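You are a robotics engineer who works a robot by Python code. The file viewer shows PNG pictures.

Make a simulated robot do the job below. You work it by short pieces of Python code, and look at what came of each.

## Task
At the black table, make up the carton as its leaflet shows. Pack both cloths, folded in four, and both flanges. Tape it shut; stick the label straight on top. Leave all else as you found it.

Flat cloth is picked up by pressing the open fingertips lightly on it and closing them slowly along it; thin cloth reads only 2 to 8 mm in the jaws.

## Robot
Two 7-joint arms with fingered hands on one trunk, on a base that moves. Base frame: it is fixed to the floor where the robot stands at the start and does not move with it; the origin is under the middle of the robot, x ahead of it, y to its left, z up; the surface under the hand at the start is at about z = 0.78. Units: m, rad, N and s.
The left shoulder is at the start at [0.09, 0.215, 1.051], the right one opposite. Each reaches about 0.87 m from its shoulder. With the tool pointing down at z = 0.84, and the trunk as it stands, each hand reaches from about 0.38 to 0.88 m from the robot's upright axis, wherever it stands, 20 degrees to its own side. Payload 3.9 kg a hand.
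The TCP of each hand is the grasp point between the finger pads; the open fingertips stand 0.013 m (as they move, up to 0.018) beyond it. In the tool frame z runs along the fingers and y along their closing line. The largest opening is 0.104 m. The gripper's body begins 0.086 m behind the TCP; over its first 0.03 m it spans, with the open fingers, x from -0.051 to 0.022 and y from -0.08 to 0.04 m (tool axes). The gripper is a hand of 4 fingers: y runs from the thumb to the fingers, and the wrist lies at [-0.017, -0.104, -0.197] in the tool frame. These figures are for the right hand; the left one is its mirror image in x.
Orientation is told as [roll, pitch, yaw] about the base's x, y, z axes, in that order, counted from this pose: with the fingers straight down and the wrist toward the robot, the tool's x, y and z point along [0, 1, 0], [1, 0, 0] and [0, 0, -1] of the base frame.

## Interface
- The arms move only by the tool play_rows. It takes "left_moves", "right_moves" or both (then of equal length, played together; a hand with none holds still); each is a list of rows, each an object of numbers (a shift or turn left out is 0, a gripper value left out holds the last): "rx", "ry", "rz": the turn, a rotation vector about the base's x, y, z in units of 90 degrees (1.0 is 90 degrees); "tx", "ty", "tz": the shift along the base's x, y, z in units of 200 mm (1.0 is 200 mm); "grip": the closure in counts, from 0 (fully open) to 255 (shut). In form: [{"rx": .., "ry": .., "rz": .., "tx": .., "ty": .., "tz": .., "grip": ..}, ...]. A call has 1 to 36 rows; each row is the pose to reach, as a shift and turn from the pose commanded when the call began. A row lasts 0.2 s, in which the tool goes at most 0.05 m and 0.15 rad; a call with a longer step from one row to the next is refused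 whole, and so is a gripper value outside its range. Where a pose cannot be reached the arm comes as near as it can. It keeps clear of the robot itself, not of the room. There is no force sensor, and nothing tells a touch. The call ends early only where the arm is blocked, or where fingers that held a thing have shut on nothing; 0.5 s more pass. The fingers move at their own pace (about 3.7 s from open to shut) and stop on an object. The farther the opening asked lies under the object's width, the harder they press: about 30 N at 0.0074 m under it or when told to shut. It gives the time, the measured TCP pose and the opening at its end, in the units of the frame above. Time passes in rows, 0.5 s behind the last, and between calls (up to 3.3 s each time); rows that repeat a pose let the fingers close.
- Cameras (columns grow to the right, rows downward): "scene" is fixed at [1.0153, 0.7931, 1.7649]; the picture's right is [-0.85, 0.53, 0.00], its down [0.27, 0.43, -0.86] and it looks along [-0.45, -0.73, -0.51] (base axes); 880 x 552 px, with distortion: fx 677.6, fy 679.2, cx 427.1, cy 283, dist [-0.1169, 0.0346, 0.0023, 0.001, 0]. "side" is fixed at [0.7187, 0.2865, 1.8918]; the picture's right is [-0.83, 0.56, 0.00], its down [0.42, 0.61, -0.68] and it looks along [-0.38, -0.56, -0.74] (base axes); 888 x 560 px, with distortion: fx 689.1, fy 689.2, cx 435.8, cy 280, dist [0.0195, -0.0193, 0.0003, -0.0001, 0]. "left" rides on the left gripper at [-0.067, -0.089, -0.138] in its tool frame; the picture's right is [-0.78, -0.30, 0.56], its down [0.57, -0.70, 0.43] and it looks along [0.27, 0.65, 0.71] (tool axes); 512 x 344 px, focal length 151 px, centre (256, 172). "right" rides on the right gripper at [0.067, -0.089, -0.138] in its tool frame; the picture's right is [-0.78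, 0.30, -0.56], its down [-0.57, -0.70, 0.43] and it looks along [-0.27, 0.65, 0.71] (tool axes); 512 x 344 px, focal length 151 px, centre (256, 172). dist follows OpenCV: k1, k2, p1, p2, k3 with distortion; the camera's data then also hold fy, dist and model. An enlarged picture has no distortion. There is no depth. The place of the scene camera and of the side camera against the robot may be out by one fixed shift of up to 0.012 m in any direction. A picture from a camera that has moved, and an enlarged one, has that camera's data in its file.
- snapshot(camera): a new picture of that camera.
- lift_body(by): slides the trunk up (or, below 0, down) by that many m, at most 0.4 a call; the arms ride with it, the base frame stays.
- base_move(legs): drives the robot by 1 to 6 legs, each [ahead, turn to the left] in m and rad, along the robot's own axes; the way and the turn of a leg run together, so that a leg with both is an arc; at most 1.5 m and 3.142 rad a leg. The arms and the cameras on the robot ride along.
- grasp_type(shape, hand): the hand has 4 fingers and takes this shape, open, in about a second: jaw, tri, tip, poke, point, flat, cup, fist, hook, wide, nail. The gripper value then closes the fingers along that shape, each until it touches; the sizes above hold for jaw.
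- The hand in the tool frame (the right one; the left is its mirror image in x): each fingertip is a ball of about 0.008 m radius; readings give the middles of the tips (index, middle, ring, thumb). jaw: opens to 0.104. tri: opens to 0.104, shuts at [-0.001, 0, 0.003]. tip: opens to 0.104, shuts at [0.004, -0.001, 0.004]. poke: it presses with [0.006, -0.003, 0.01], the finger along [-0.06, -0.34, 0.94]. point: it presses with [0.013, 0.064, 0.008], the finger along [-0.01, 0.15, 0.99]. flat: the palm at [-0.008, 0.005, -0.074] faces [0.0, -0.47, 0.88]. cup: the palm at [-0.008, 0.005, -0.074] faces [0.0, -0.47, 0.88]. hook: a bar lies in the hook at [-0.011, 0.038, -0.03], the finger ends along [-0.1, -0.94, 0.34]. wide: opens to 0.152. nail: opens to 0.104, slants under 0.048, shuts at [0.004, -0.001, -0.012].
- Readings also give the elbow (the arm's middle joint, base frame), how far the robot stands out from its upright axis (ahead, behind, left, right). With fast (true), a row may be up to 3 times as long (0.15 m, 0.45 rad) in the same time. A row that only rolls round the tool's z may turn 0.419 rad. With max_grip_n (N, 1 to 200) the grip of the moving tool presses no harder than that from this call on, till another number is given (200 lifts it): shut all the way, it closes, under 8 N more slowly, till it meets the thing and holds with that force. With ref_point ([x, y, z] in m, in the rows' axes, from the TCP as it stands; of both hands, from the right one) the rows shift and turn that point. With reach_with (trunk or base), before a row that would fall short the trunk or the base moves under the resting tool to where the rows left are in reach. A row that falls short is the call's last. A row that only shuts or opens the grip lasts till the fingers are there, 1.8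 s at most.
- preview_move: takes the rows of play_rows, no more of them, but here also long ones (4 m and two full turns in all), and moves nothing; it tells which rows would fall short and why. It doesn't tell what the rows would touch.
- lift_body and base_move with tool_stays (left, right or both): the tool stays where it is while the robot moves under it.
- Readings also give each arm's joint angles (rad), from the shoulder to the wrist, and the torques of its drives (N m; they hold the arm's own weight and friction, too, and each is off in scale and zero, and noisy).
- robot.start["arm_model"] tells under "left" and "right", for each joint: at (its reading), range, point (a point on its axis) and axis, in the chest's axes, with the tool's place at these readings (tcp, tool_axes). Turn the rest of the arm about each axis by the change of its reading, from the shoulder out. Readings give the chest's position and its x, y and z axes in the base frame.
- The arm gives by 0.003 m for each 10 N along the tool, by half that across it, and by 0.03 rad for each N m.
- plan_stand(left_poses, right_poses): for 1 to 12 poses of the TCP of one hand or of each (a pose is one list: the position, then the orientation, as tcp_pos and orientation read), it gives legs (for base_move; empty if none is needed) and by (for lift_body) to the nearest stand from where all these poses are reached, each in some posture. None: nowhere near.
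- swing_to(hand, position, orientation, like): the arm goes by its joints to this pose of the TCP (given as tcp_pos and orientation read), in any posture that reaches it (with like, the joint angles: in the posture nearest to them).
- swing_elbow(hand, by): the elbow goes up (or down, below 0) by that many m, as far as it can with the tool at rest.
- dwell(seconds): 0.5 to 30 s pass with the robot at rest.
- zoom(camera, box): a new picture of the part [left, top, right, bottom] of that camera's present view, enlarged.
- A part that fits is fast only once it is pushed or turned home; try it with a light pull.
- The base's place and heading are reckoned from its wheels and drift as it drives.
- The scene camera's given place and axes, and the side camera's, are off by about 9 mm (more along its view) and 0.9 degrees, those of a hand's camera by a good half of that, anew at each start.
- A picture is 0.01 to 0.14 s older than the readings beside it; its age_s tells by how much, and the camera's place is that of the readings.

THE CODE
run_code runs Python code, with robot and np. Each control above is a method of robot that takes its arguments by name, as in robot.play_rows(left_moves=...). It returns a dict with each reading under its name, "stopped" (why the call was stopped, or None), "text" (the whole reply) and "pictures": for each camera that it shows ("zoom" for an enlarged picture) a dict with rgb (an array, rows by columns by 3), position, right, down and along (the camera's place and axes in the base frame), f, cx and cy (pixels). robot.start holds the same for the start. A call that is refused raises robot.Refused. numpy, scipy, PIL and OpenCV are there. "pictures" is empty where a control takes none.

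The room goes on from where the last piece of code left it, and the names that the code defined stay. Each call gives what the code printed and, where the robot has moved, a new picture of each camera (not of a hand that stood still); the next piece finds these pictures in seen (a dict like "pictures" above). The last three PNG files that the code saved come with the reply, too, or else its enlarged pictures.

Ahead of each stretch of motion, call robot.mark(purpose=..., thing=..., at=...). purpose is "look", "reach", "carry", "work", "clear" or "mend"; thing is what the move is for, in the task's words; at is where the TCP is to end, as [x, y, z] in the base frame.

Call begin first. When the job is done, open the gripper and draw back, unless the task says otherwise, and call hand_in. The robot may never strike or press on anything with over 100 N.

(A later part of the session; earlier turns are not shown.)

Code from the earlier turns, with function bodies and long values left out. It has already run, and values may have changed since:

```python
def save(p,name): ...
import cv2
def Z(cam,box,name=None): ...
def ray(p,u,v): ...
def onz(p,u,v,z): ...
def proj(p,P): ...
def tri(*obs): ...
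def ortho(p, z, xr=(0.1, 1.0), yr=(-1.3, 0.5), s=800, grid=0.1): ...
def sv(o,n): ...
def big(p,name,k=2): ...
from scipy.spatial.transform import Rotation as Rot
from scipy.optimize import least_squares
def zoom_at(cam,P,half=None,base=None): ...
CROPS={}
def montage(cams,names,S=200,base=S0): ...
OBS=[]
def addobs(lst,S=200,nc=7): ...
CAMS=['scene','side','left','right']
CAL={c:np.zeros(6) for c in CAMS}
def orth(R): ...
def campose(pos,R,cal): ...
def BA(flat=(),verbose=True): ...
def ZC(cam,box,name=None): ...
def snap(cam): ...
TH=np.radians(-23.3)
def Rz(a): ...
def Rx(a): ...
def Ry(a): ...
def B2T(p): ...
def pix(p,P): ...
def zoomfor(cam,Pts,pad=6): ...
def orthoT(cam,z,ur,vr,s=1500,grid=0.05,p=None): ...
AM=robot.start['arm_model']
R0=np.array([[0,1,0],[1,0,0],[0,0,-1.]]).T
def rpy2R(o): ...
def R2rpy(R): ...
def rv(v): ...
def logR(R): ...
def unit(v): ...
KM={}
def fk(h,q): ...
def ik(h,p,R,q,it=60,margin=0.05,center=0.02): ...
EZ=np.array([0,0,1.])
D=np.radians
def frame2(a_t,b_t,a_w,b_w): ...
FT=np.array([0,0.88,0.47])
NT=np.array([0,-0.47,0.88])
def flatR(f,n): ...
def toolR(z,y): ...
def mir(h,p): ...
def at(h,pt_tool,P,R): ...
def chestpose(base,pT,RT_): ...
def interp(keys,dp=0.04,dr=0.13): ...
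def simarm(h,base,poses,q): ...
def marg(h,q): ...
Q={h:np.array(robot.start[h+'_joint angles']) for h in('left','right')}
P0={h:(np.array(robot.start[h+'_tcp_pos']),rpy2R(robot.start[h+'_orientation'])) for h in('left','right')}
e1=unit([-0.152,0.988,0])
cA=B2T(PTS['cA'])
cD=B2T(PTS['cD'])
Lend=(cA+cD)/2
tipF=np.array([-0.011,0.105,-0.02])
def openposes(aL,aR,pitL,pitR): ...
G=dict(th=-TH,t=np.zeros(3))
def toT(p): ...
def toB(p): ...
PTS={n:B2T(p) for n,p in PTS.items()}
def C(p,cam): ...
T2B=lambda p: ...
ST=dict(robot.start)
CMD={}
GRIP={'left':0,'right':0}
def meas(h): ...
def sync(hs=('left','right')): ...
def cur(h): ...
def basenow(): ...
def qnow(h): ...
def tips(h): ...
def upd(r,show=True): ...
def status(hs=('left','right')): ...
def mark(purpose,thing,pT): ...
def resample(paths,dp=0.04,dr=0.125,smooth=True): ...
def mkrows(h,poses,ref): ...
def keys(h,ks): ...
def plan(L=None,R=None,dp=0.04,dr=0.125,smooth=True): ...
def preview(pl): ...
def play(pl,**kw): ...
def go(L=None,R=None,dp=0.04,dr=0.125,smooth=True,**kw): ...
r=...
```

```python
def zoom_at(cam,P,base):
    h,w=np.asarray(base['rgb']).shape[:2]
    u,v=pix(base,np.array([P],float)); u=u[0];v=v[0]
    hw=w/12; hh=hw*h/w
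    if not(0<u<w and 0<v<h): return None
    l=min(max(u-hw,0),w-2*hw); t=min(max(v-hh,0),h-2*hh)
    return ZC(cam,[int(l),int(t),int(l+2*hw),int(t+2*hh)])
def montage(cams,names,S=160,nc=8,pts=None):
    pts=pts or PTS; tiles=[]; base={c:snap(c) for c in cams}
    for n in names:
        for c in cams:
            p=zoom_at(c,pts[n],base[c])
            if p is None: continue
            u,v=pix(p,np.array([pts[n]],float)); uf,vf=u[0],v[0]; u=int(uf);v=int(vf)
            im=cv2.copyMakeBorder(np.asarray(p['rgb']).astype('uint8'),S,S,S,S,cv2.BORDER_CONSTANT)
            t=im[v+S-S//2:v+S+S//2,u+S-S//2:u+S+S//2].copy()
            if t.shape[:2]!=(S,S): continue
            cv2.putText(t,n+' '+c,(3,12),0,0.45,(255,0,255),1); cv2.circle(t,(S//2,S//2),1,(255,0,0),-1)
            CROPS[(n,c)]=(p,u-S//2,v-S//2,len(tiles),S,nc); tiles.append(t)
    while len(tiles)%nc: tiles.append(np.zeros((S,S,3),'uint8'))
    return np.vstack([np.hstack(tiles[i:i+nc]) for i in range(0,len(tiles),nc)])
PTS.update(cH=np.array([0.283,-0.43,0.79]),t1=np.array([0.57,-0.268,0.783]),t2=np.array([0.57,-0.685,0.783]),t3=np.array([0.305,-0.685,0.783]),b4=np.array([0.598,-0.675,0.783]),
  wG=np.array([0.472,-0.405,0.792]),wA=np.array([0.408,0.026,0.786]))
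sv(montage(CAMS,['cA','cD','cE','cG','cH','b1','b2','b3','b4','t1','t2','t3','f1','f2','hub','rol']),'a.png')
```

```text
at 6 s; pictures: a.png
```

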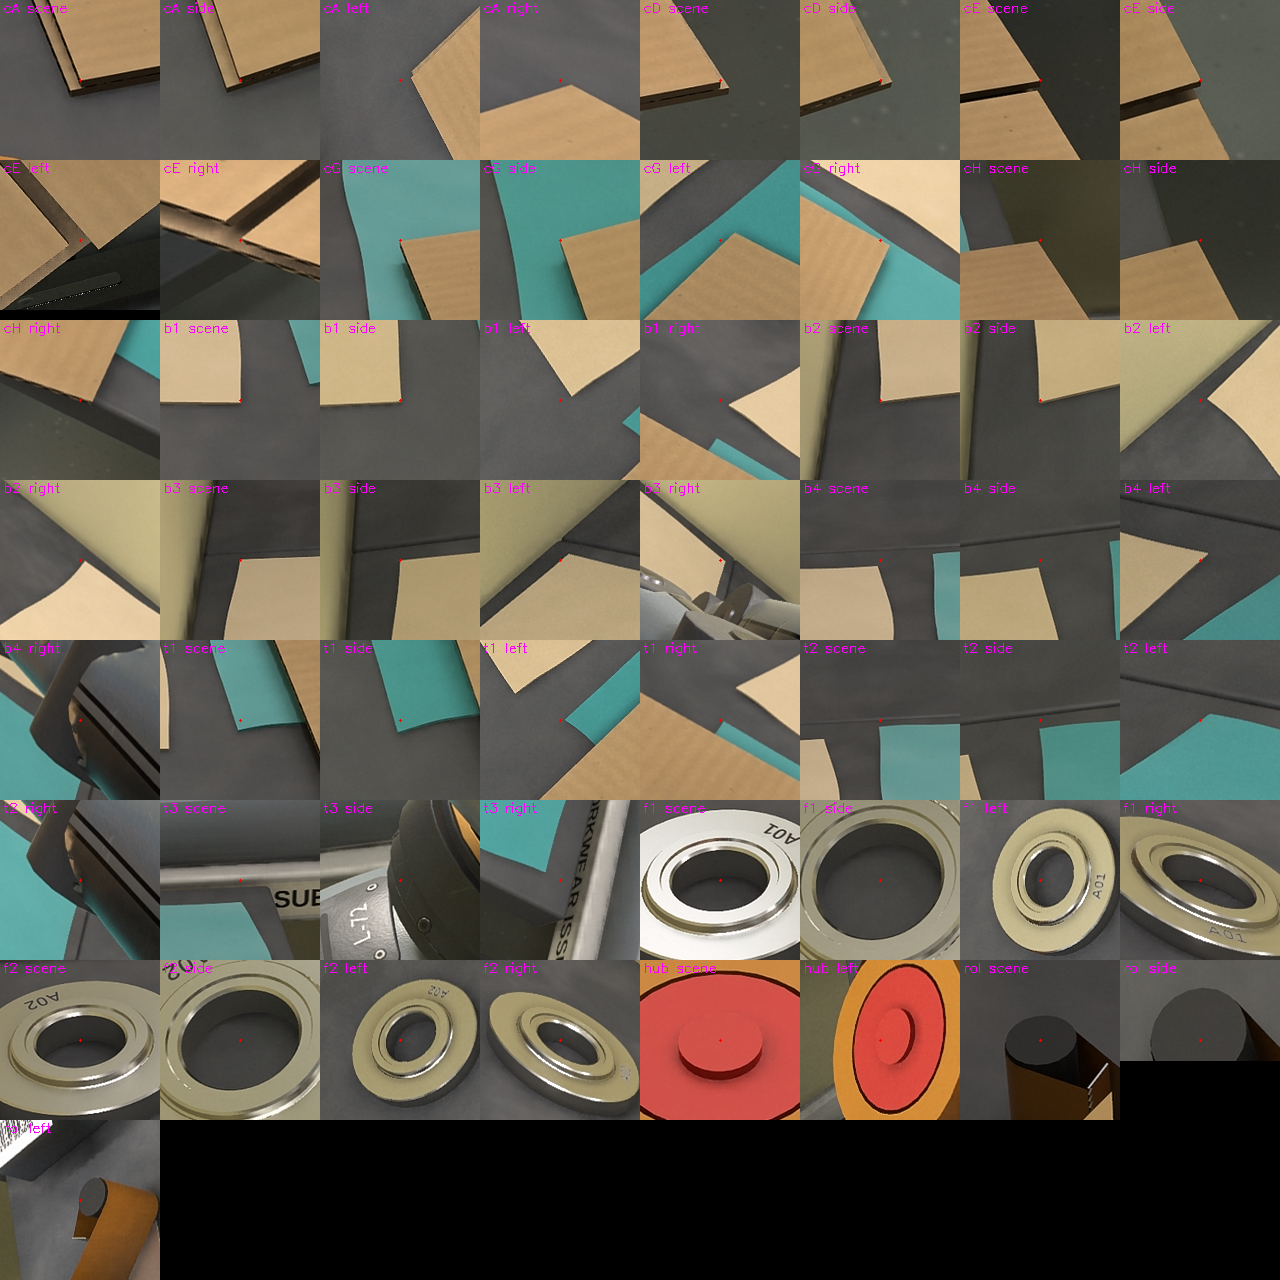

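```python
STAND=1; GS={0:np.array([-TH,0,0.]),1:np.array([-TH,0,0.])}; HS={}
def addobs(lst):
    for n,c,u,v in lst:
        p,u0,v0,i,S,nc=CROPS[(n,c)]
        a=u-(i%nc)*S; b=v-(i//nc)*S
        assert 0<=a<=S and 0<=b<=S,(n,c)
        add1(n,p,a+u0,b+v0)
def add1(n,p,u,v):
    OBS.append(dict(n=n,c=p['cam'],pos=p['raw'][0],R=p['raw'][1],xy=np.array([(u-p['cx'])/p['f'],(v-p['cy'])/p['f']]),f=p['f'],stand=STAND))
addobs([('cA','left',412,76),('cA','right',571,85),('cE','left',98,249),('cE','right',242,240),('cG','left',735,233),('cG','right',889,244),
('cH','scene',1038,241),('cH','side',1197,240),('cH','right',93,401),('b1','scene',240,402),('b1','left',572,396),('b1','right',729,404),('b2','left',1208,399),('b2','right',85,562),
('b3','left',569,554),('b3','right',725,560),('b4','scene',878,566),('b4','side',1038,568),('b4','left',1208,553),('t1','scene',238,730),('t1','side',398,731),('t1','left',565,720),('t1','right',723,722),
('t2','scene',880,727),('t2','side',1040,729),('t2','left',1210,714),('t3','scene',243,903),('t3','right',546,872),('f1','side',879,881),('f1','left',1049,877),('f1','right',1200,880),('f2','left',411,1040),('f2','right',566,1044),('hub','left',892,1036),('rol','left',92,1197)])
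FLAT=[(n,0.002) for n in('b1','b2','b3','b4','t1','t2','t3')]
def BA(verbose=True):
    names=sorted(set(o['n'] for o in OBS)); ix={n:i for i,n in enumerate(names)}; sts=sorted(s for s in GS if s>0)
    views=sorted(set((o['c'],)+tuple(np.round(o['pos'],3)) for o in OBS if o['c'] in('left','right'))); vi={v:i for i,v in enumerate(views)}
    n0=25+3*len(sts); n1=n0+3*len(views)
    for o in OBS: o['Ro']=orth(o['R'])
    def f(x):
        cal={c:x[6*i:6*i+6] for i,c in enumerate(CAMS)}; P=x[n1:].reshape(-1,3); r=[]; Rc={c:rv(cal[c][3:]) for c in CAMS}
        g={0:GS[0]}; g.update({s:x[25+3*i:28+3*i] for i,s in enumerate(sts)}); Rg={s:Rz(g[s][0]) for s in g}; dv=x[n0:n1].reshape(-1,3)
        for o in OBS:
            c=o['c']; fixed=c in('scene','side'); s=0 if fixed else o['stand']
            pos=Rg[s]@(o['pos']+o['Ro']@cal[c][:3])+[g[s][1],g[s][2],0]; R=Rg[s]@o['Ro']@Rc[c]
            if not fixed: pos=pos+dv[vi[(c,)+tuple(np.round(o['pos'],3))]]
            q=R.T@(P[ix[o['n']]]-pos); sig=1.5/o['f'] if fixed else 0.003
            r+=list((q[:2]/q[2]-o['xy'])/sig)
        for c in CAMS:
            s=(0.008,0.009) if c in('scene','side') else (0.004,0.007)
            r+=list(cal[c][:3]/s[0])+list(cal[c][3:]/s[1])
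        for s in sts: r+=list((g[s]-GS[0])/0.03)
        r+=list(dv.ravel()/0.0015)
        for n,h in FLAT: r.append((P[ix[n]][2]-x[24]-h)/0.001)
        r.append((x[24]-0.78)/0.005)
        return np.array(r)
    x0=np.r_[np.concatenate([CAL[c] for c in CAMS]),0.78,np.concatenate([GS[s] for s in sts]),np.zeros(3*len(views)),np.array([PTS[n] for n in names]).ravel()]
    s=least_squares(f,x0,loss='soft_l1',f_scale=2.0,max_nfev=12)
    for i,c in enumerate(CAMS): CAL[c]=s.x[6*i:6*i+6]
    for i,k in enumerate(sts): GS[k]=s.x[25+3*i:28+3*i]
    for n in names: PTS[n]=s.x[n1:].reshape(-1,3)[ix[n]]
    G['th']=GS[STAND][0]; G['t']=np.array([GS[STAND][1],GS[STAND][2],0])
    print('cost',s.cost,'table',s.x[24],'stand',GS[STAND]-GS[0])
    if verbose:
        for c in CAMS: print(c,np.round(CAL[c],4))
        for n in names: print(n,np.round(PTS[n],4))
        print(views,s.x[n0:n1].reshape(-1,3))
    return s
s=BA()
sv(orthoT('side',0.789,(0.2,0.6),(-0.48,0.08),s=2500),'a.png')
p=zoomfor('right',[PTS['cD'],PTS['cH']],pad=25); big(p,'b.png',2.5)
```

```text
cost 15.465674978590854 table 0.7800418170225185 stand [-0.0022  0.0015  0.0055]
scene [-0.013   0.0025 -0.0084 -0.0062  0.0007 -0.0131]
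side [-0.0038  0.0084  0.0062 -0.0059 -0.0052  0.0014]
left [ 0.0022  0.0012 -0.0014 -0.0033 -0.0108  0.    ]
right [-0.0001 -0.0005 -0.0037 -0.0009 -0.002  -0.0032]
b1 [ 0.6002 -0.2542  0.7819]
b2 [ 0.8639 -0.2668  0.7821]
b3 [ 0.8631 -0.684   0.7823]
b4 [ 0.5989 -0.6715  0.7823]
cA [0.4958 0.0384 0.7869]
cD [ 0.2257 -0.0014  0.787 ]
cE [ 0.2474 -0.1791  0.7929]
cG [ 0.5615 -0.3871  0.7944]
cH [ 0.2837 -0.4283  0.7934]
f1 [ 0.626  -0.0302  0.7942]
f2 [ 0.7231 -0.1858  0.7944]
hub [0.5513 0.1748 0.8377]
l1 [0.7176 0.2112 0.855 ]
l2 [0.7168 0.1363 0.8555]
rol [0.6635 0.1324 0.8359]
t1 [ 0.5701 -0.264   0.7818]
t2 [ 0.57   -0.681   0.7822]
t3 [ 0.3053 -0.6687  0.7817]
[('left', np.float64(0.231), np.float64(-0.348), np.float64(1.263)), ('left', np.float64(0.511), np.float64(-0.159), np.float64(1.143)), ('right', np.float64(-0.07), np.float64(-0.46), np.float64(1.197)), ('right', np.float64(0.3), np.float64(-0.402), np.float64(1.077))] [[-0.0002 -0.0001 -0.0001]
 [-0.0001 -0.0001 -0.    ]
 [ 0.0002  0.0002 -0.0005]
 [-0.0004 -0.0002  0.0009]]
at 6 s; pictures: a.png, b.png
```

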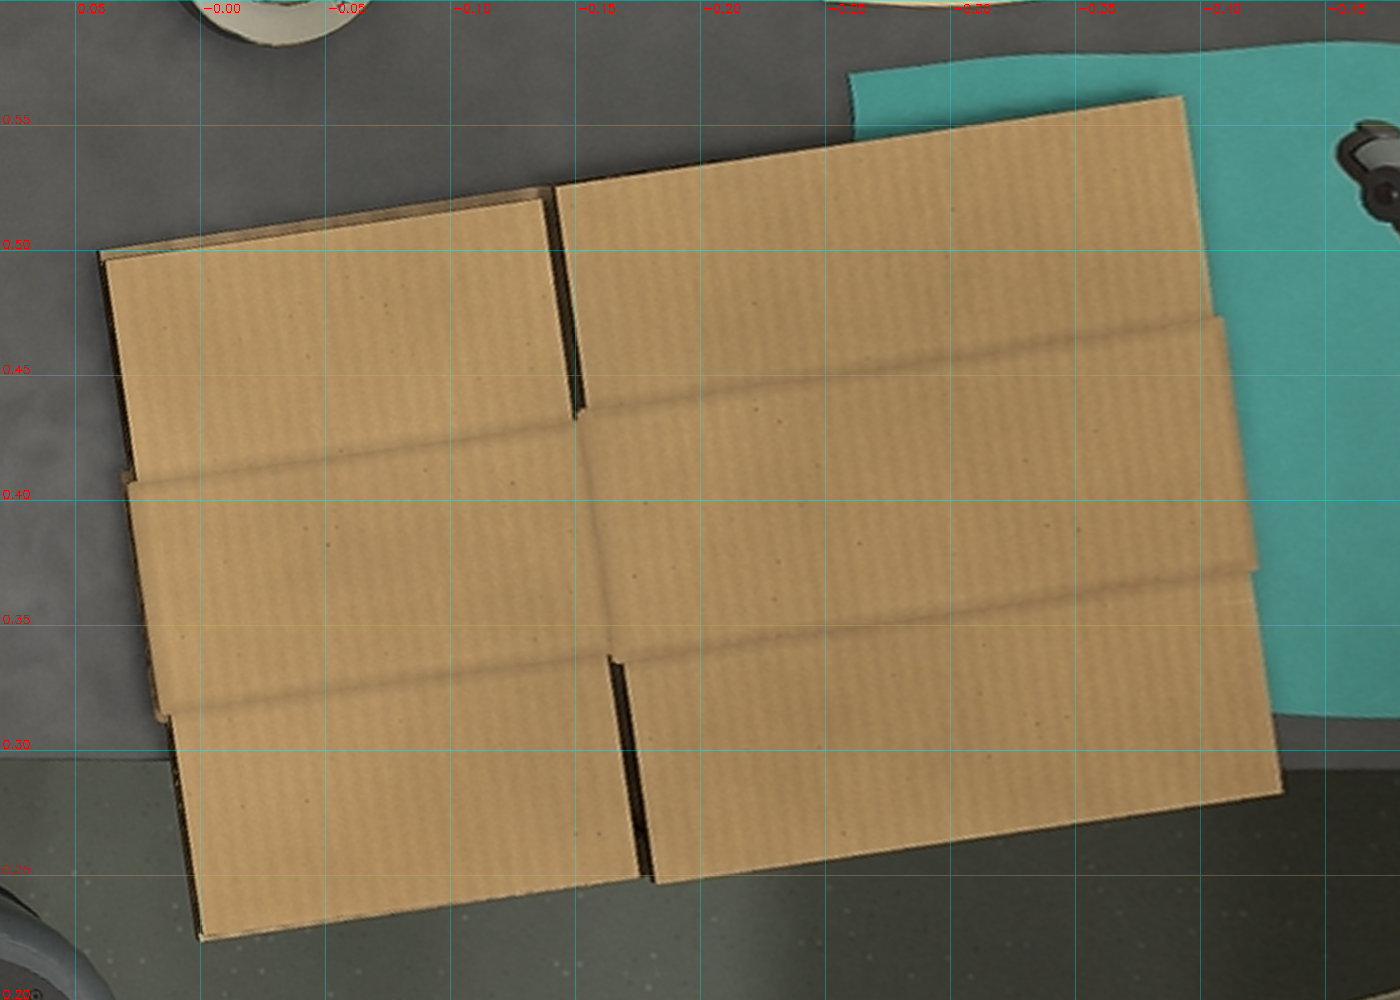

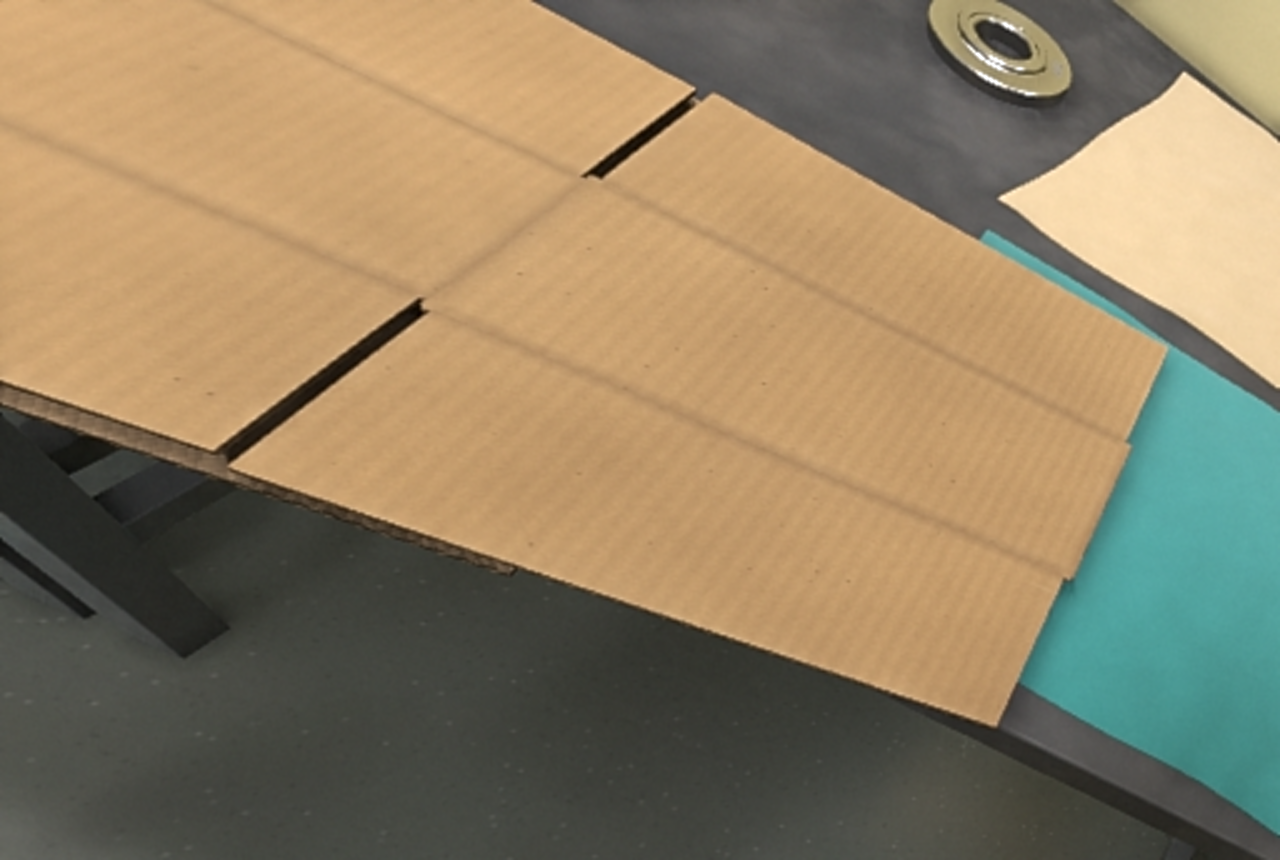

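```python
e1=unit([-0.143,0.990,0]); e2=unit([0.990,0.143,0])
Lend=np.array([0.360,0.0235,0.78]); Rend=np.array([0.423,-0.4125,0.791])
FTIP=np.array([[0.0163,0.0933,-0.021],[-0.0112,0.1035,-0.017],[-0.038,0.093,-0.020],[0.0478,0.052,-0.0445]])
MR=(FTIP[1]+FTIP[2])/2
def scoop(inw,a,p,fw=None):
    fw=e2 if fw is None else fw
    f0=inw*np.sin(D(a))-EZ*np.cos(D(a)); n0=inw*np.cos(D(a))+EZ*np.sin(D(a))
    return flatR(f0*np.cos(D(p))+fw*np.sin(D(p)),n0)
RL=scoop(-e1,30,21); RR=scoop(e1,20,21)
Lpre=at('left',MR,Lend+e1*0.016+EZ*0.035,RL); Rpre=at('right',MR,Rend-e1*0.016+EZ*0.028,RR)
for h,(p,R) in(('left',Lpre),('right',Rpre)): print(h,p,mir(h,FTIP)@R.T+p)
def mid(h,k,f,dz):
    p,R=cur(h); return (p+(k[0]-p)*f+EZ*dz,rv(logR(k[1]@R.T)*min(1,f*1.15))@R)
pl=plan(L=[mid('left',Lpre,0.7,0.04),Lpre],R=[mid('right',Rpre,0.7,0.04),Rpre]); preview(pl)
for h in pl:
    r=simarm(h,basenow(),[x[:2] for x in pl[h]],qnow(h)); print(h,max(x[1] for x in r),np.round(r[-1][0],2),r[-1][3][[3,5]])
    print(min((mir(h,FTIP)@x[1].T+x[0])[:,2].min() for x in pl[h]))
```

```text
left [0.3547 0.0253 0.917 ] [[0.3921 0.0542 0.8322]
 [0.3719 0.0423 0.8143]
 [0.3436 0.0364 0.8157]
 [0.4003 0.0846 0.8798]]
right [ 0.4159 -0.3984  0.9171] [[ 0.4621 -0.4298  0.8377]
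 [ 0.4397 -0.4273  0.8184]
 [ 0.4109 -0.4294  0.8196]
 [ 0.4772 -0.448   0.8895]]
19 rows; every row is in reach
left fingertips at the last pose, as now bent (base frame): [[0.38, -0.105, 0.831], [0.356, -0.109, 0.813], [0.327, -0.102, 0.813], [0.394, -0.081, 0.877]]
right fingertips at the last pose, as now bent (base frame): [[0.252, -0.581, 0.839], [0.232, -0.57, 0.82], [0.205, -0.561, 0.82], [0.259, -0.604, 0.891]]
left 1.1972386367419617e-05 [ 0.52  1.47 -1.07  2.1  -1.11  0.14 -1.25] [[0.0611 0.4653 1.118 ]
 [0.2464 0.2024 0.999 ]]
0.8142682249683147
right 3.83782697600071e-05 [ 0.52  1.13 -0.33  1.32  2.01 -1.43  1.36] [[ 0.0172 -0.5024  1.0545]
 [ 0.3597 -0.5819  1.031 ]]
0.8184366072978856
at 6 s; pictures: scene, side
```

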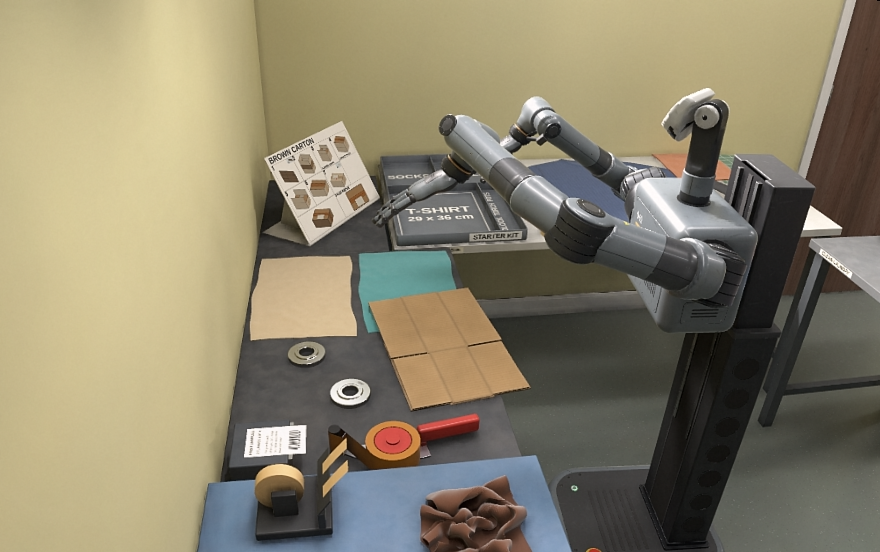

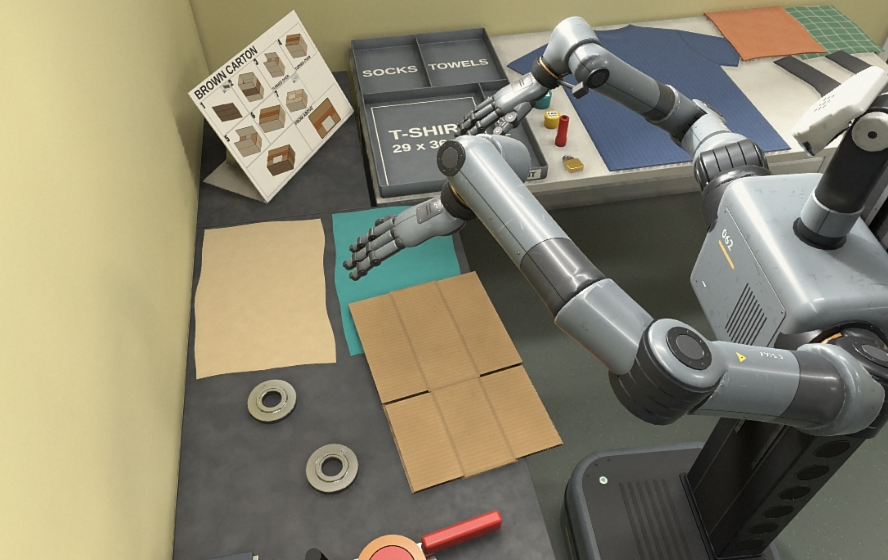

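```python
mark('reach','carton',Rpre[0]); play(pl); status()
def dots(p,P,col=(255,0,0),r=None,im=None):
    im=np.ascontiguousarray(np.asarray(p['rgb']).astype('uint8')) if im is None else im
    P=np.atleast_2d(P); u,v=pix(p,P)
    for a,b,X in zip(u,v,P):
        if abs(a)<1e4 and abs(b)<1e4:
            rr=2 if r is None else max(1,int(r*p['f']/((X-p['position'])@p['along'])))
            cv2.circle(im,(int(round(a)),int(round(b))),rr,col,1,cv2.LINE_AA)
    return im
def fit(im,h): return cv2.resize(im,(int(im.shape[1]*h/im.shape[0]),h),interpolation=cv2.INTER_CUBIC)
def tipview(h,cams=None,extra=None,pad=14,H=400):
    T=tips(h); ims=[]
    for c in cams or ('scene','side',h):
        p=zoomfor(c,T[:3] if extra is None else np.vstack([T[:3],extra]),pad=pad); ims.append(fit(dots(p,T,r=0.008),H))
    return np.hstack(ims)
def stack(ims):
    w=max(i.shape[1] for i in ims); return np.vstack([cv2.copyMakeBorder(i,0,0,0,w-i.shape[1],cv2.BORDER_CONSTANT) for i in ims])
sv(stack([tipview('left',extra=Lend),tipview('right',extra=Rend)]),'a.png')
```

```text
t 10.4 base [-0.144 -0.018 -0.091  1.146]
left tcp [0.3541 0.0256 0.9192] err [-0.6  0.3  2.2] mm [ 0.   0.2 -0. ] gap 0.0 q [ 0.42  1.44 -0.92  2.09 -1.25  0.22 -1.12] tau [9.95, 6.1, 6.68, 5.16, 0.37, -0.29, -0.28]
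right tcp [ 0.4157 -0.3976  0.9179] err [-0.2  0.9  0.8] mm [-0. -0. -0.] gap 0.0 q [ 0.49  1.07 -0.24  1.33  1.93 -1.48  1.39] tau [14.39, 12.46, 9.32, 3.71, 0.08, 0.4, -0.05]
at 10 s; pictures: scene, right, left, side, a.png
```

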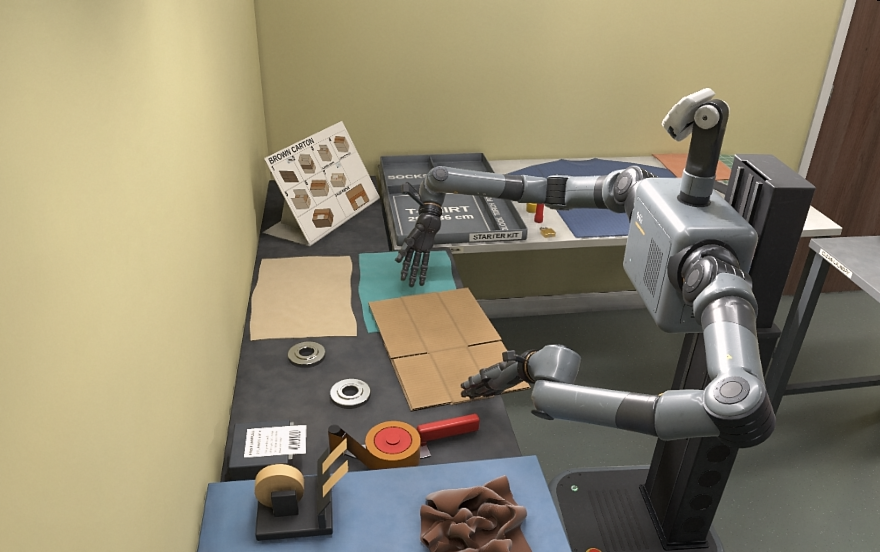

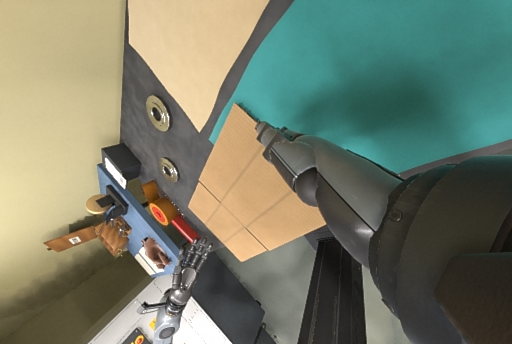

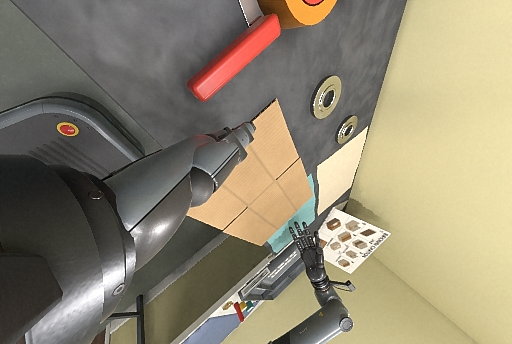

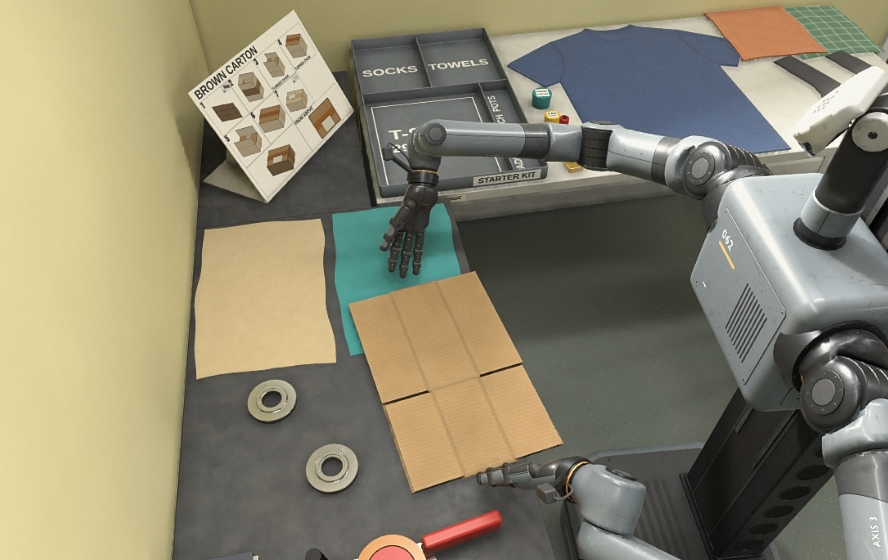

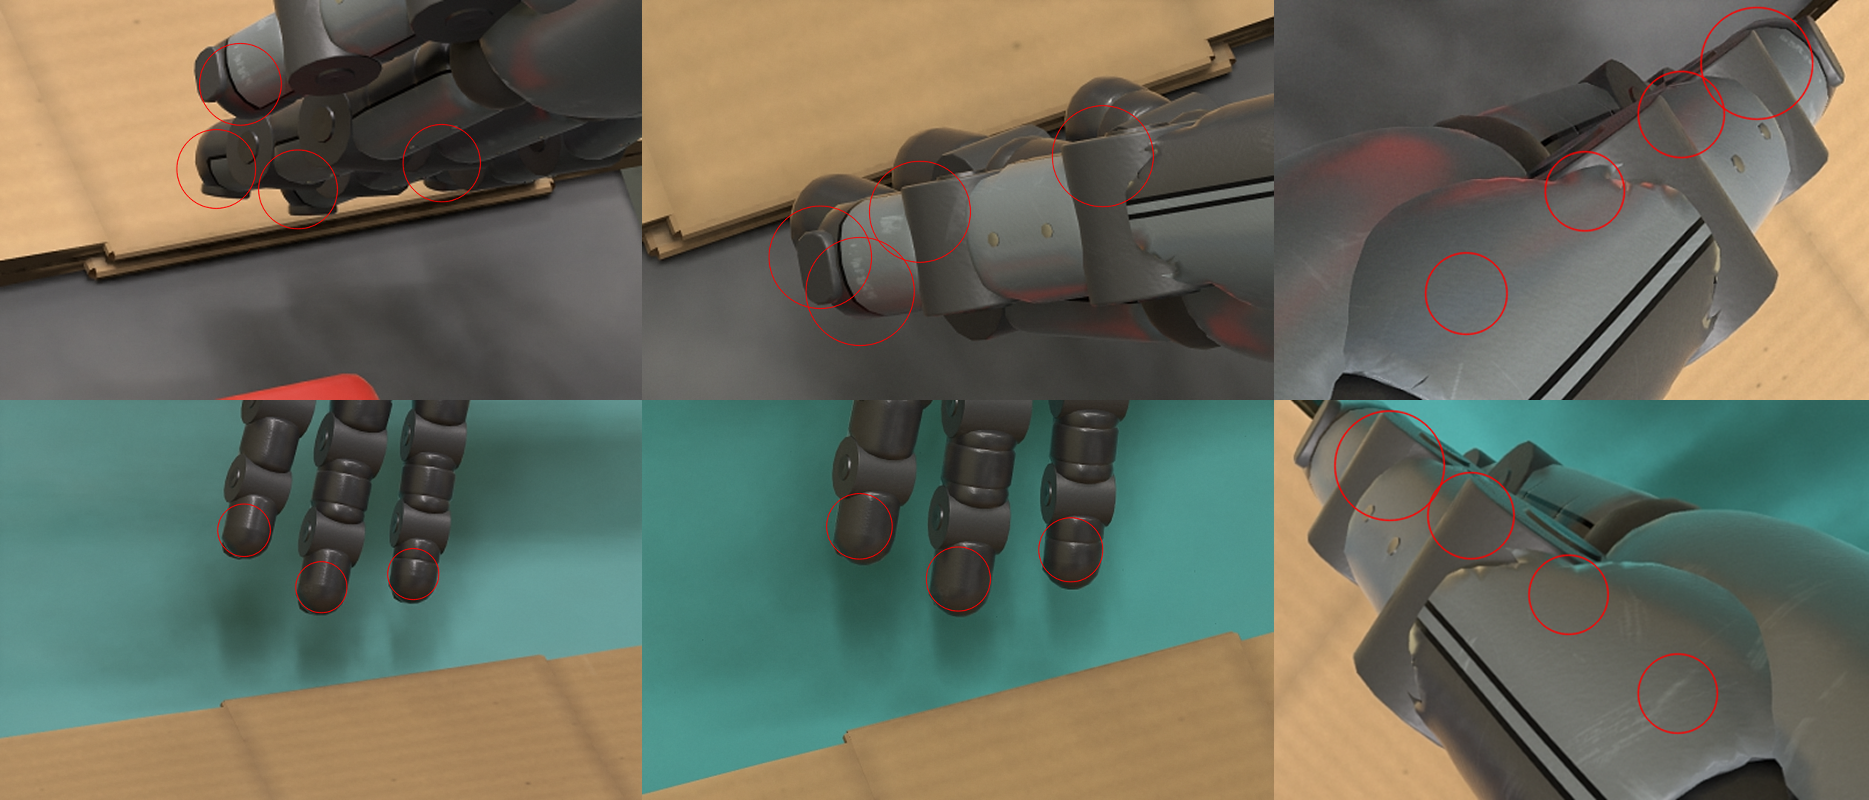

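```python
def ftips(h):
    p,R=meas(h); return mir(h,FTIP)@R.T+p
def sh(h,d,g=None):
    p,R=cur(h); return (p+np.asarray(d,float),R) if g is None else (p+np.asarray(d,float),R,g)
def off(k,d,g=None): return (k[0]+np.asarray(d,float),k[1])+(tuple(k[2:]) if g is None else (g,))
mL=ftips('left')[1:3].mean(0); mR=ftips('right')[1:3].mean(0)
dL=Lend+e1*0.0105+EZ*0.0078-mL; dR=Rend-e1*0.0095-EZ*0.0002-mR
print(dL,dR)
L1=sh('left',dL); R1=sh('right',dR)
mark('work','carton',R1[0]+EZ*0.025)
go(L=[off(L1,e1*0.002+EZ*0.008),L1,off(L1,-e1*0.0065),off(L1,-e1*0.007),off(L1,-e1*0.007)],
   R=[off(R1,-e1*0.002+EZ*0.008),R1,off(R1,e1*0.001),off(R1,e1*0.002+EZ*0.01),off(R1,e1*0.004+EZ*0.027)],dp=0.007)
status(); print(tips('left')-ftips('left')); print(tips('right')-ftips('right'))
sv(stack([tipview('left',extra=Lend),tipview('right',extra=Rend)]),'a.png')
```

```text
[ 0.0018 -0.0058 -0.0294] [-0.0007  0.0056 -0.029 ]
t 13.8 base [-0.146 -0.018 -0.093  1.146]
left tcp [0.357  0.0131 0.8943] err [-0.5  0.5  6.8] mm [ 0.4 -0.2 -0.1] gap 0.0 q [ 0.5   1.37 -1.03  2.03 -1.33  0.18 -1.08] tau [5.91, 6.88, 1.45, 3.3, -0.37, 1.29, -0.21]
right tcp [ 0.4141 -0.3878  0.917 ] err [-0.6  1.1  2. ] mm [-0.2 -0.2  0. ] gap 0.0 q [ 0.47  1.07 -0.23  1.37  1.92 -1.46  1.41] tau [14.21, 11.39, 9.34, 3.27, 0.13, 0.38, -0.16]
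[[ 0.0006  0.0031 -0.0024]
 [ 0.0001  0.002  -0.0017]
 [-0.0017  0.005  -0.0037]
 [-0.0056 -0.0003 -0.0059]]
[[ 0.0018 -0.0032 -0.0022]
 [ 0.0011 -0.0018 -0.0026]
 [-0.     -0.0038 -0.0024]
 [-0.0042 -0.0023 -0.0064]]
at 14 s; pictures: scene, right, left, side, a.png
```

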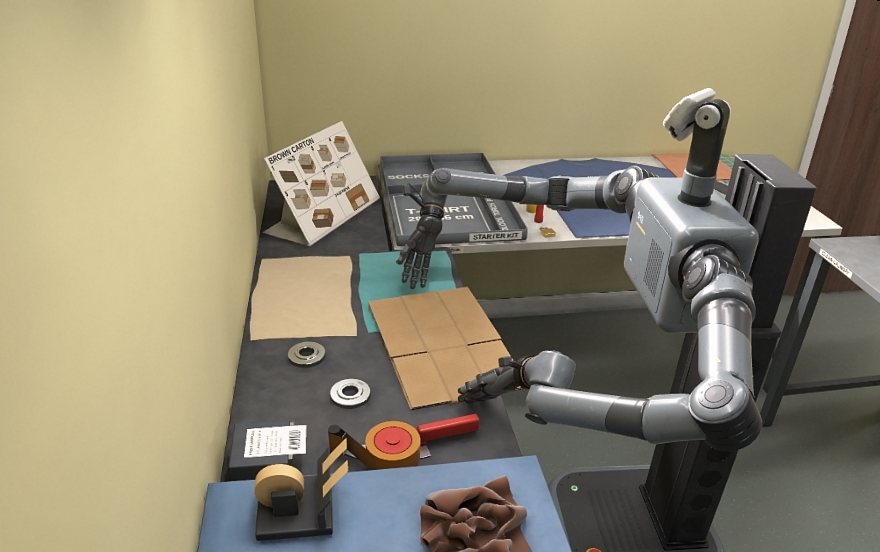

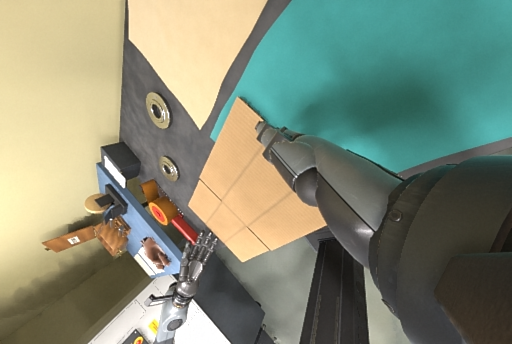

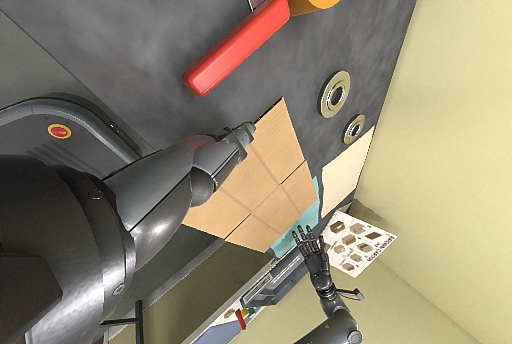

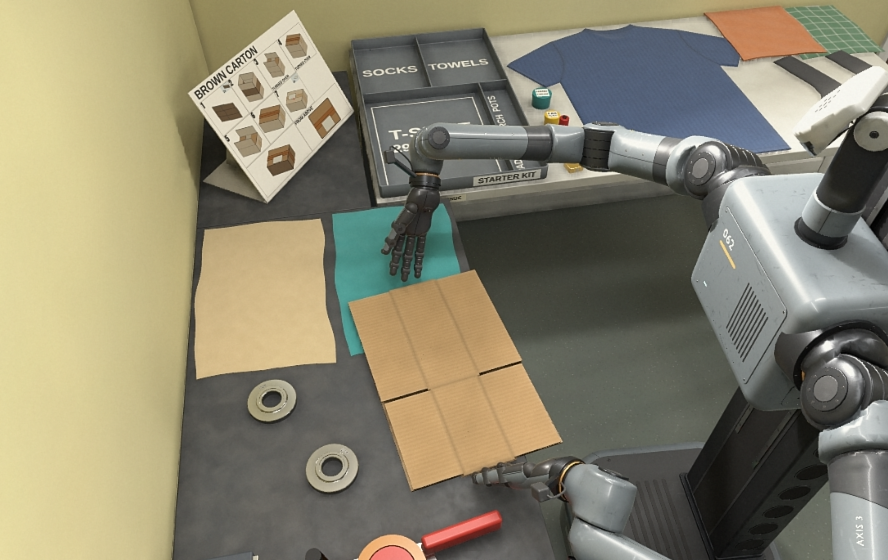

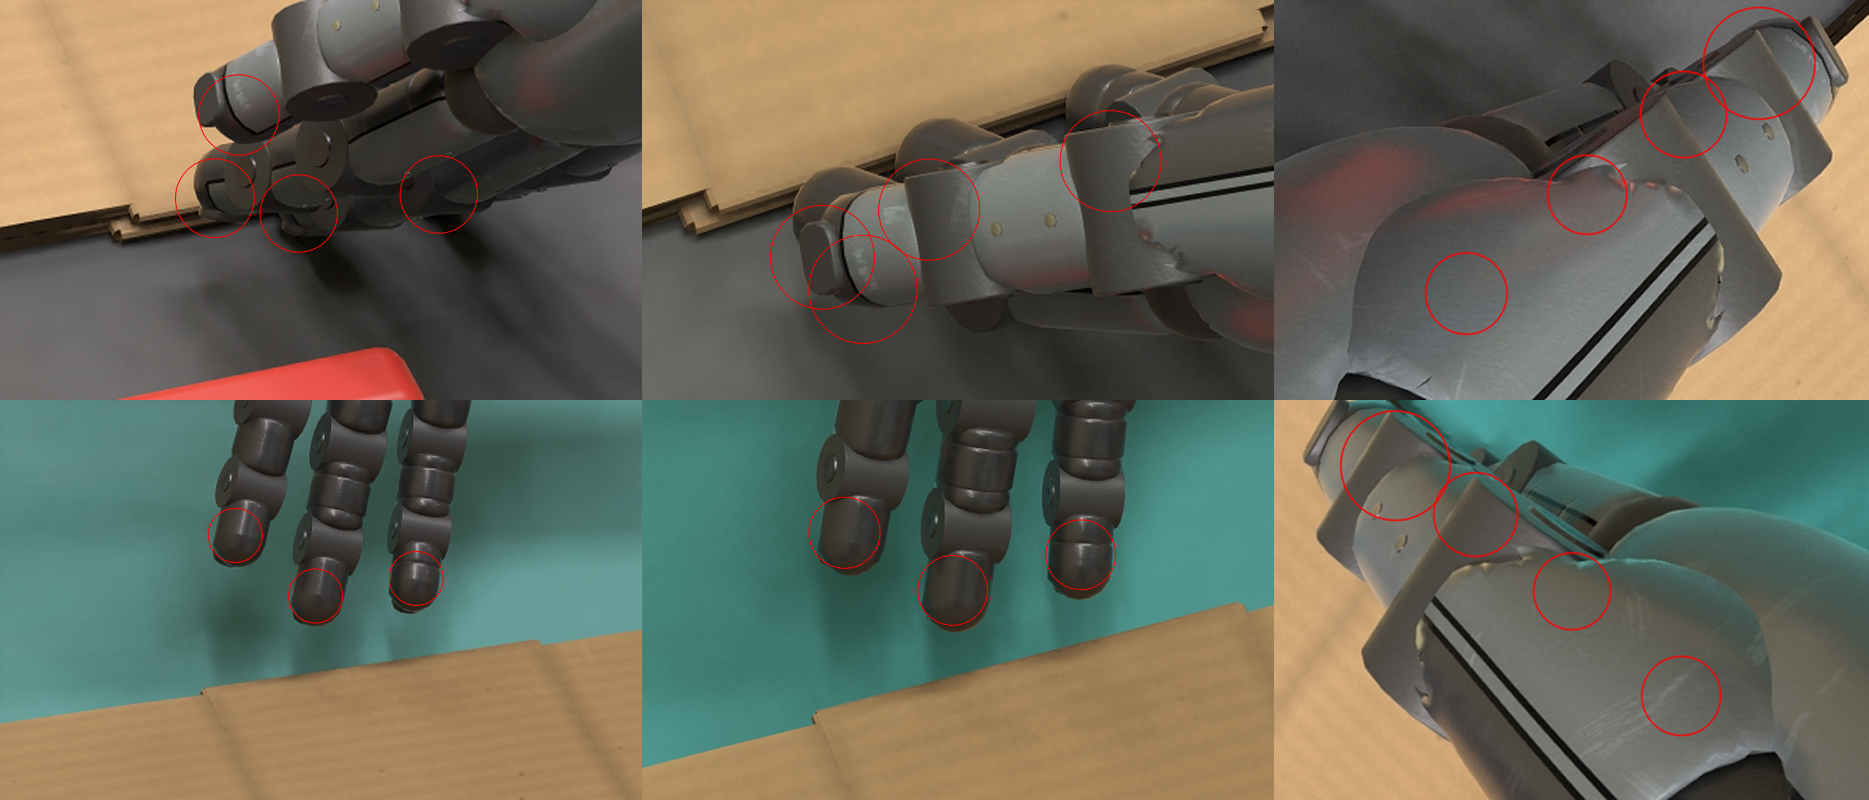

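```python
print(ST['left_fingertips'],ST['right_fingertips'])
for h,E in(('left',Lend),('right',Rend)):
    T=tips(h); print(h,np.c_[(T-E)@e1,(T-E)@e2,T[:,2]])
a=orthoT('side',0.7935,(0.35,0.50),(-0.46,-0.37),s=5000,grid=0.01)
b=orthoT('side',0.7866,(0.29,0.44),(-0.02,0.07),s=5000,grid=0.01)
c=orthoT('right',0.7935,(0.42,0.57),(-0.45,-0.36),s=5000,grid=0.01)
sv(np.hstack([x[:745] for x in (b,a,c)]),'a.png')
p=zoomfor('right',tips('left')[:3],pad=12); sv(fit(dots(p,tips('left'),r=0.008),688),'b.png')
```

```text
[[-0.017, 0.0959, -0.0239], [0.011, 0.1052, -0.019], [0.0391, 0.0962, -0.0255], [-0.0408, 0.0558, -0.0463]] [[0.0172, 0.0963, -0.0239], [-0.0111, 0.1065, -0.0185], [-0.0389, 0.0957, -0.0235], [0.0416, 0.0568, -0.0462]]
left [[ 0.0167  0.0382  0.8075]
 [ 0.007   0.0159  0.7901]
 [ 0.0084 -0.0143  0.7894]
 [ 0.0429  0.0437  0.8518]]
right [[-0.0156  0.0374  0.8357]
 [-0.0086  0.0151  0.8159]
 [-0.0084 -0.0151  0.8172]
 [-0.0339  0.0438  0.8834]]
at 14 s; pictures: a.png, b.png
```

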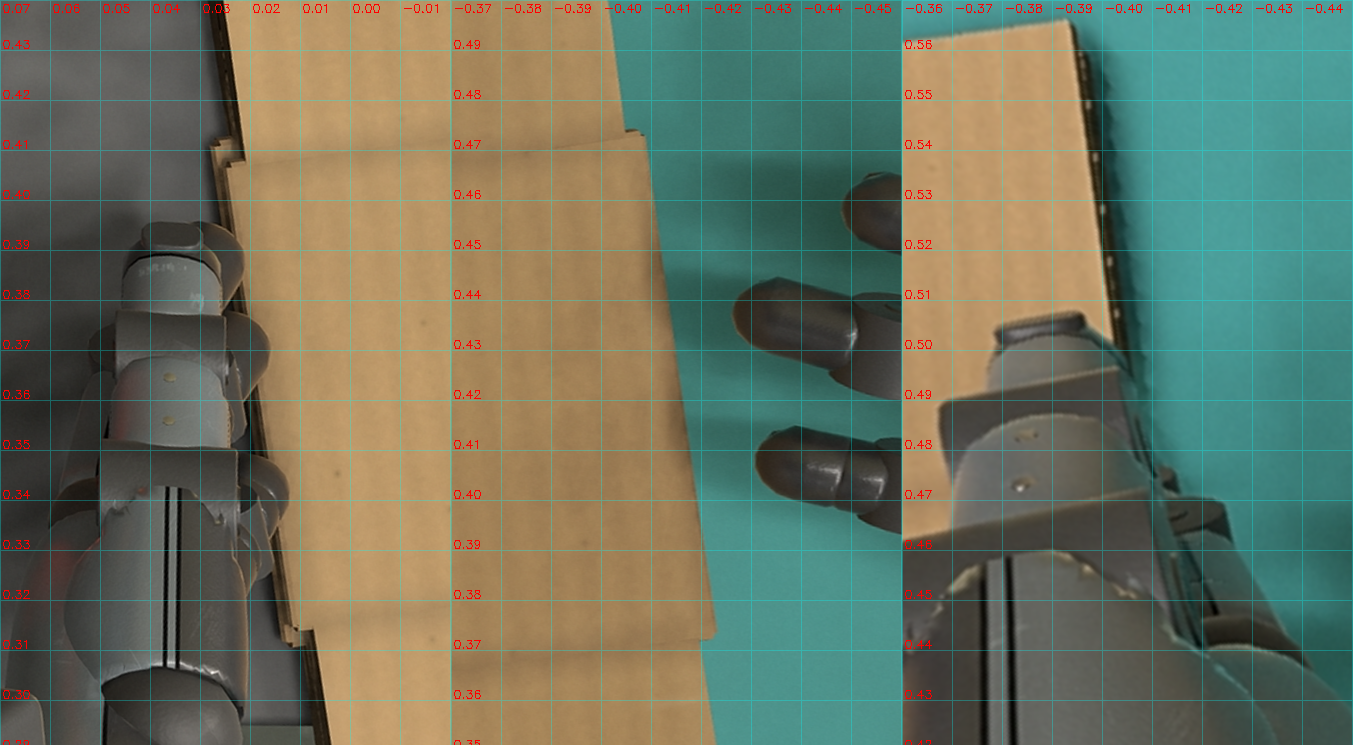

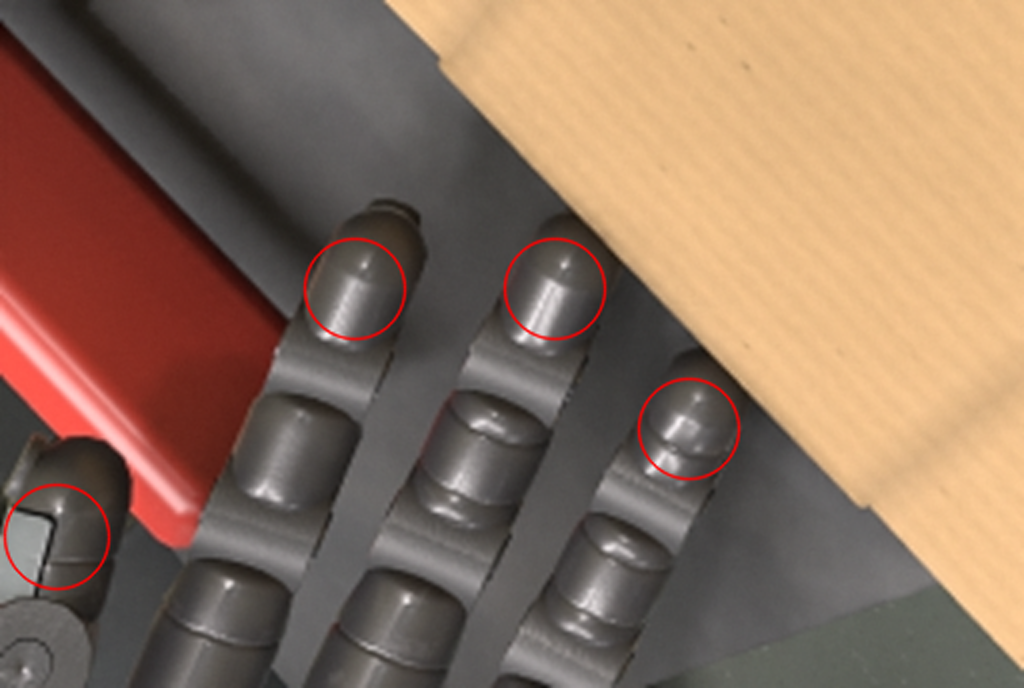

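```python
FTIP=np.array([[0.0171,0.0961,-0.0239],[-0.0111,0.1060,-0.0187],[-0.039,0.096,-0.0243],[0.0412,0.0563,-0.0463]]); MR=(FTIP[1]+FTIP[2])/2
Lend=Lend-e1*0.003; Rend=Rend-e1*0.003
mR=ftips('right')[1:3].mean(0)
R1=sh('right',Rend-e1*0.0105+EZ*0.001-mR); L1=sh('left',EZ*0.003)
mark('mend','carton',R1[0])
go(L=[L1,L1,off(L1,-e1*0.001),off(L1,-e1*0.002)],R=[off(R1,-e1*0.001+EZ*0.012),R1,off(R1,e1*0.007),off(R1,e1*0.009+EZ*0.006)],dp=0.007)
status()
for h,E in(('left',Lend),('right',Rend)):
    T=tips(h); print(h,np.c_[(T-E)@e1,(T-E)@e2,T[:,2]])
sv(stack([tipview('left',cams=('scene','side','right'),extra=Lend),tipview('right',cams=('scene','side','left'),extra=Rend)]),'a.png')
```

```text
t 15.7 base [-0.146 -0.018 -0.093  1.146]
left tcp [0.3569 0.0128 0.8953] err [-0.9  2.2  4.8] mm [ 0.6 -0.1 -0.1] gap 0.0 q [ 0.52  1.38 -1.05  2.04 -1.35  0.18 -1.05] tau [7.53, 5.89, 3.27, 3.79, -0.05, 0.75, -0.32]
right tcp [ 0.4135 -0.3852  0.8975] err [-0.7 -0.7  1.1] mm [-0.8 -0.2 -0.1] gap 0.0 q [ 0.46  1.06 -0.27  1.37  1.92 -1.42  1.39] tau [15.46, 9.78, 8.85, 4.35, 0.86, 0.13, -0.12]
left [[ 0.0199  0.0379  0.8086]
 [ 0.0101  0.016   0.7909]
 [ 0.0088 -0.0142  0.7894]
 [ 0.0458  0.0436  0.853 ]]
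right [[-0.0108  0.0369  0.8165]
 [-0.0069  0.0144  0.7964]
 [-0.0061 -0.0156  0.7963]
 [-0.0286  0.0433  0.8644]]
at 16 s; pictures: scene, right, side, a.png
```

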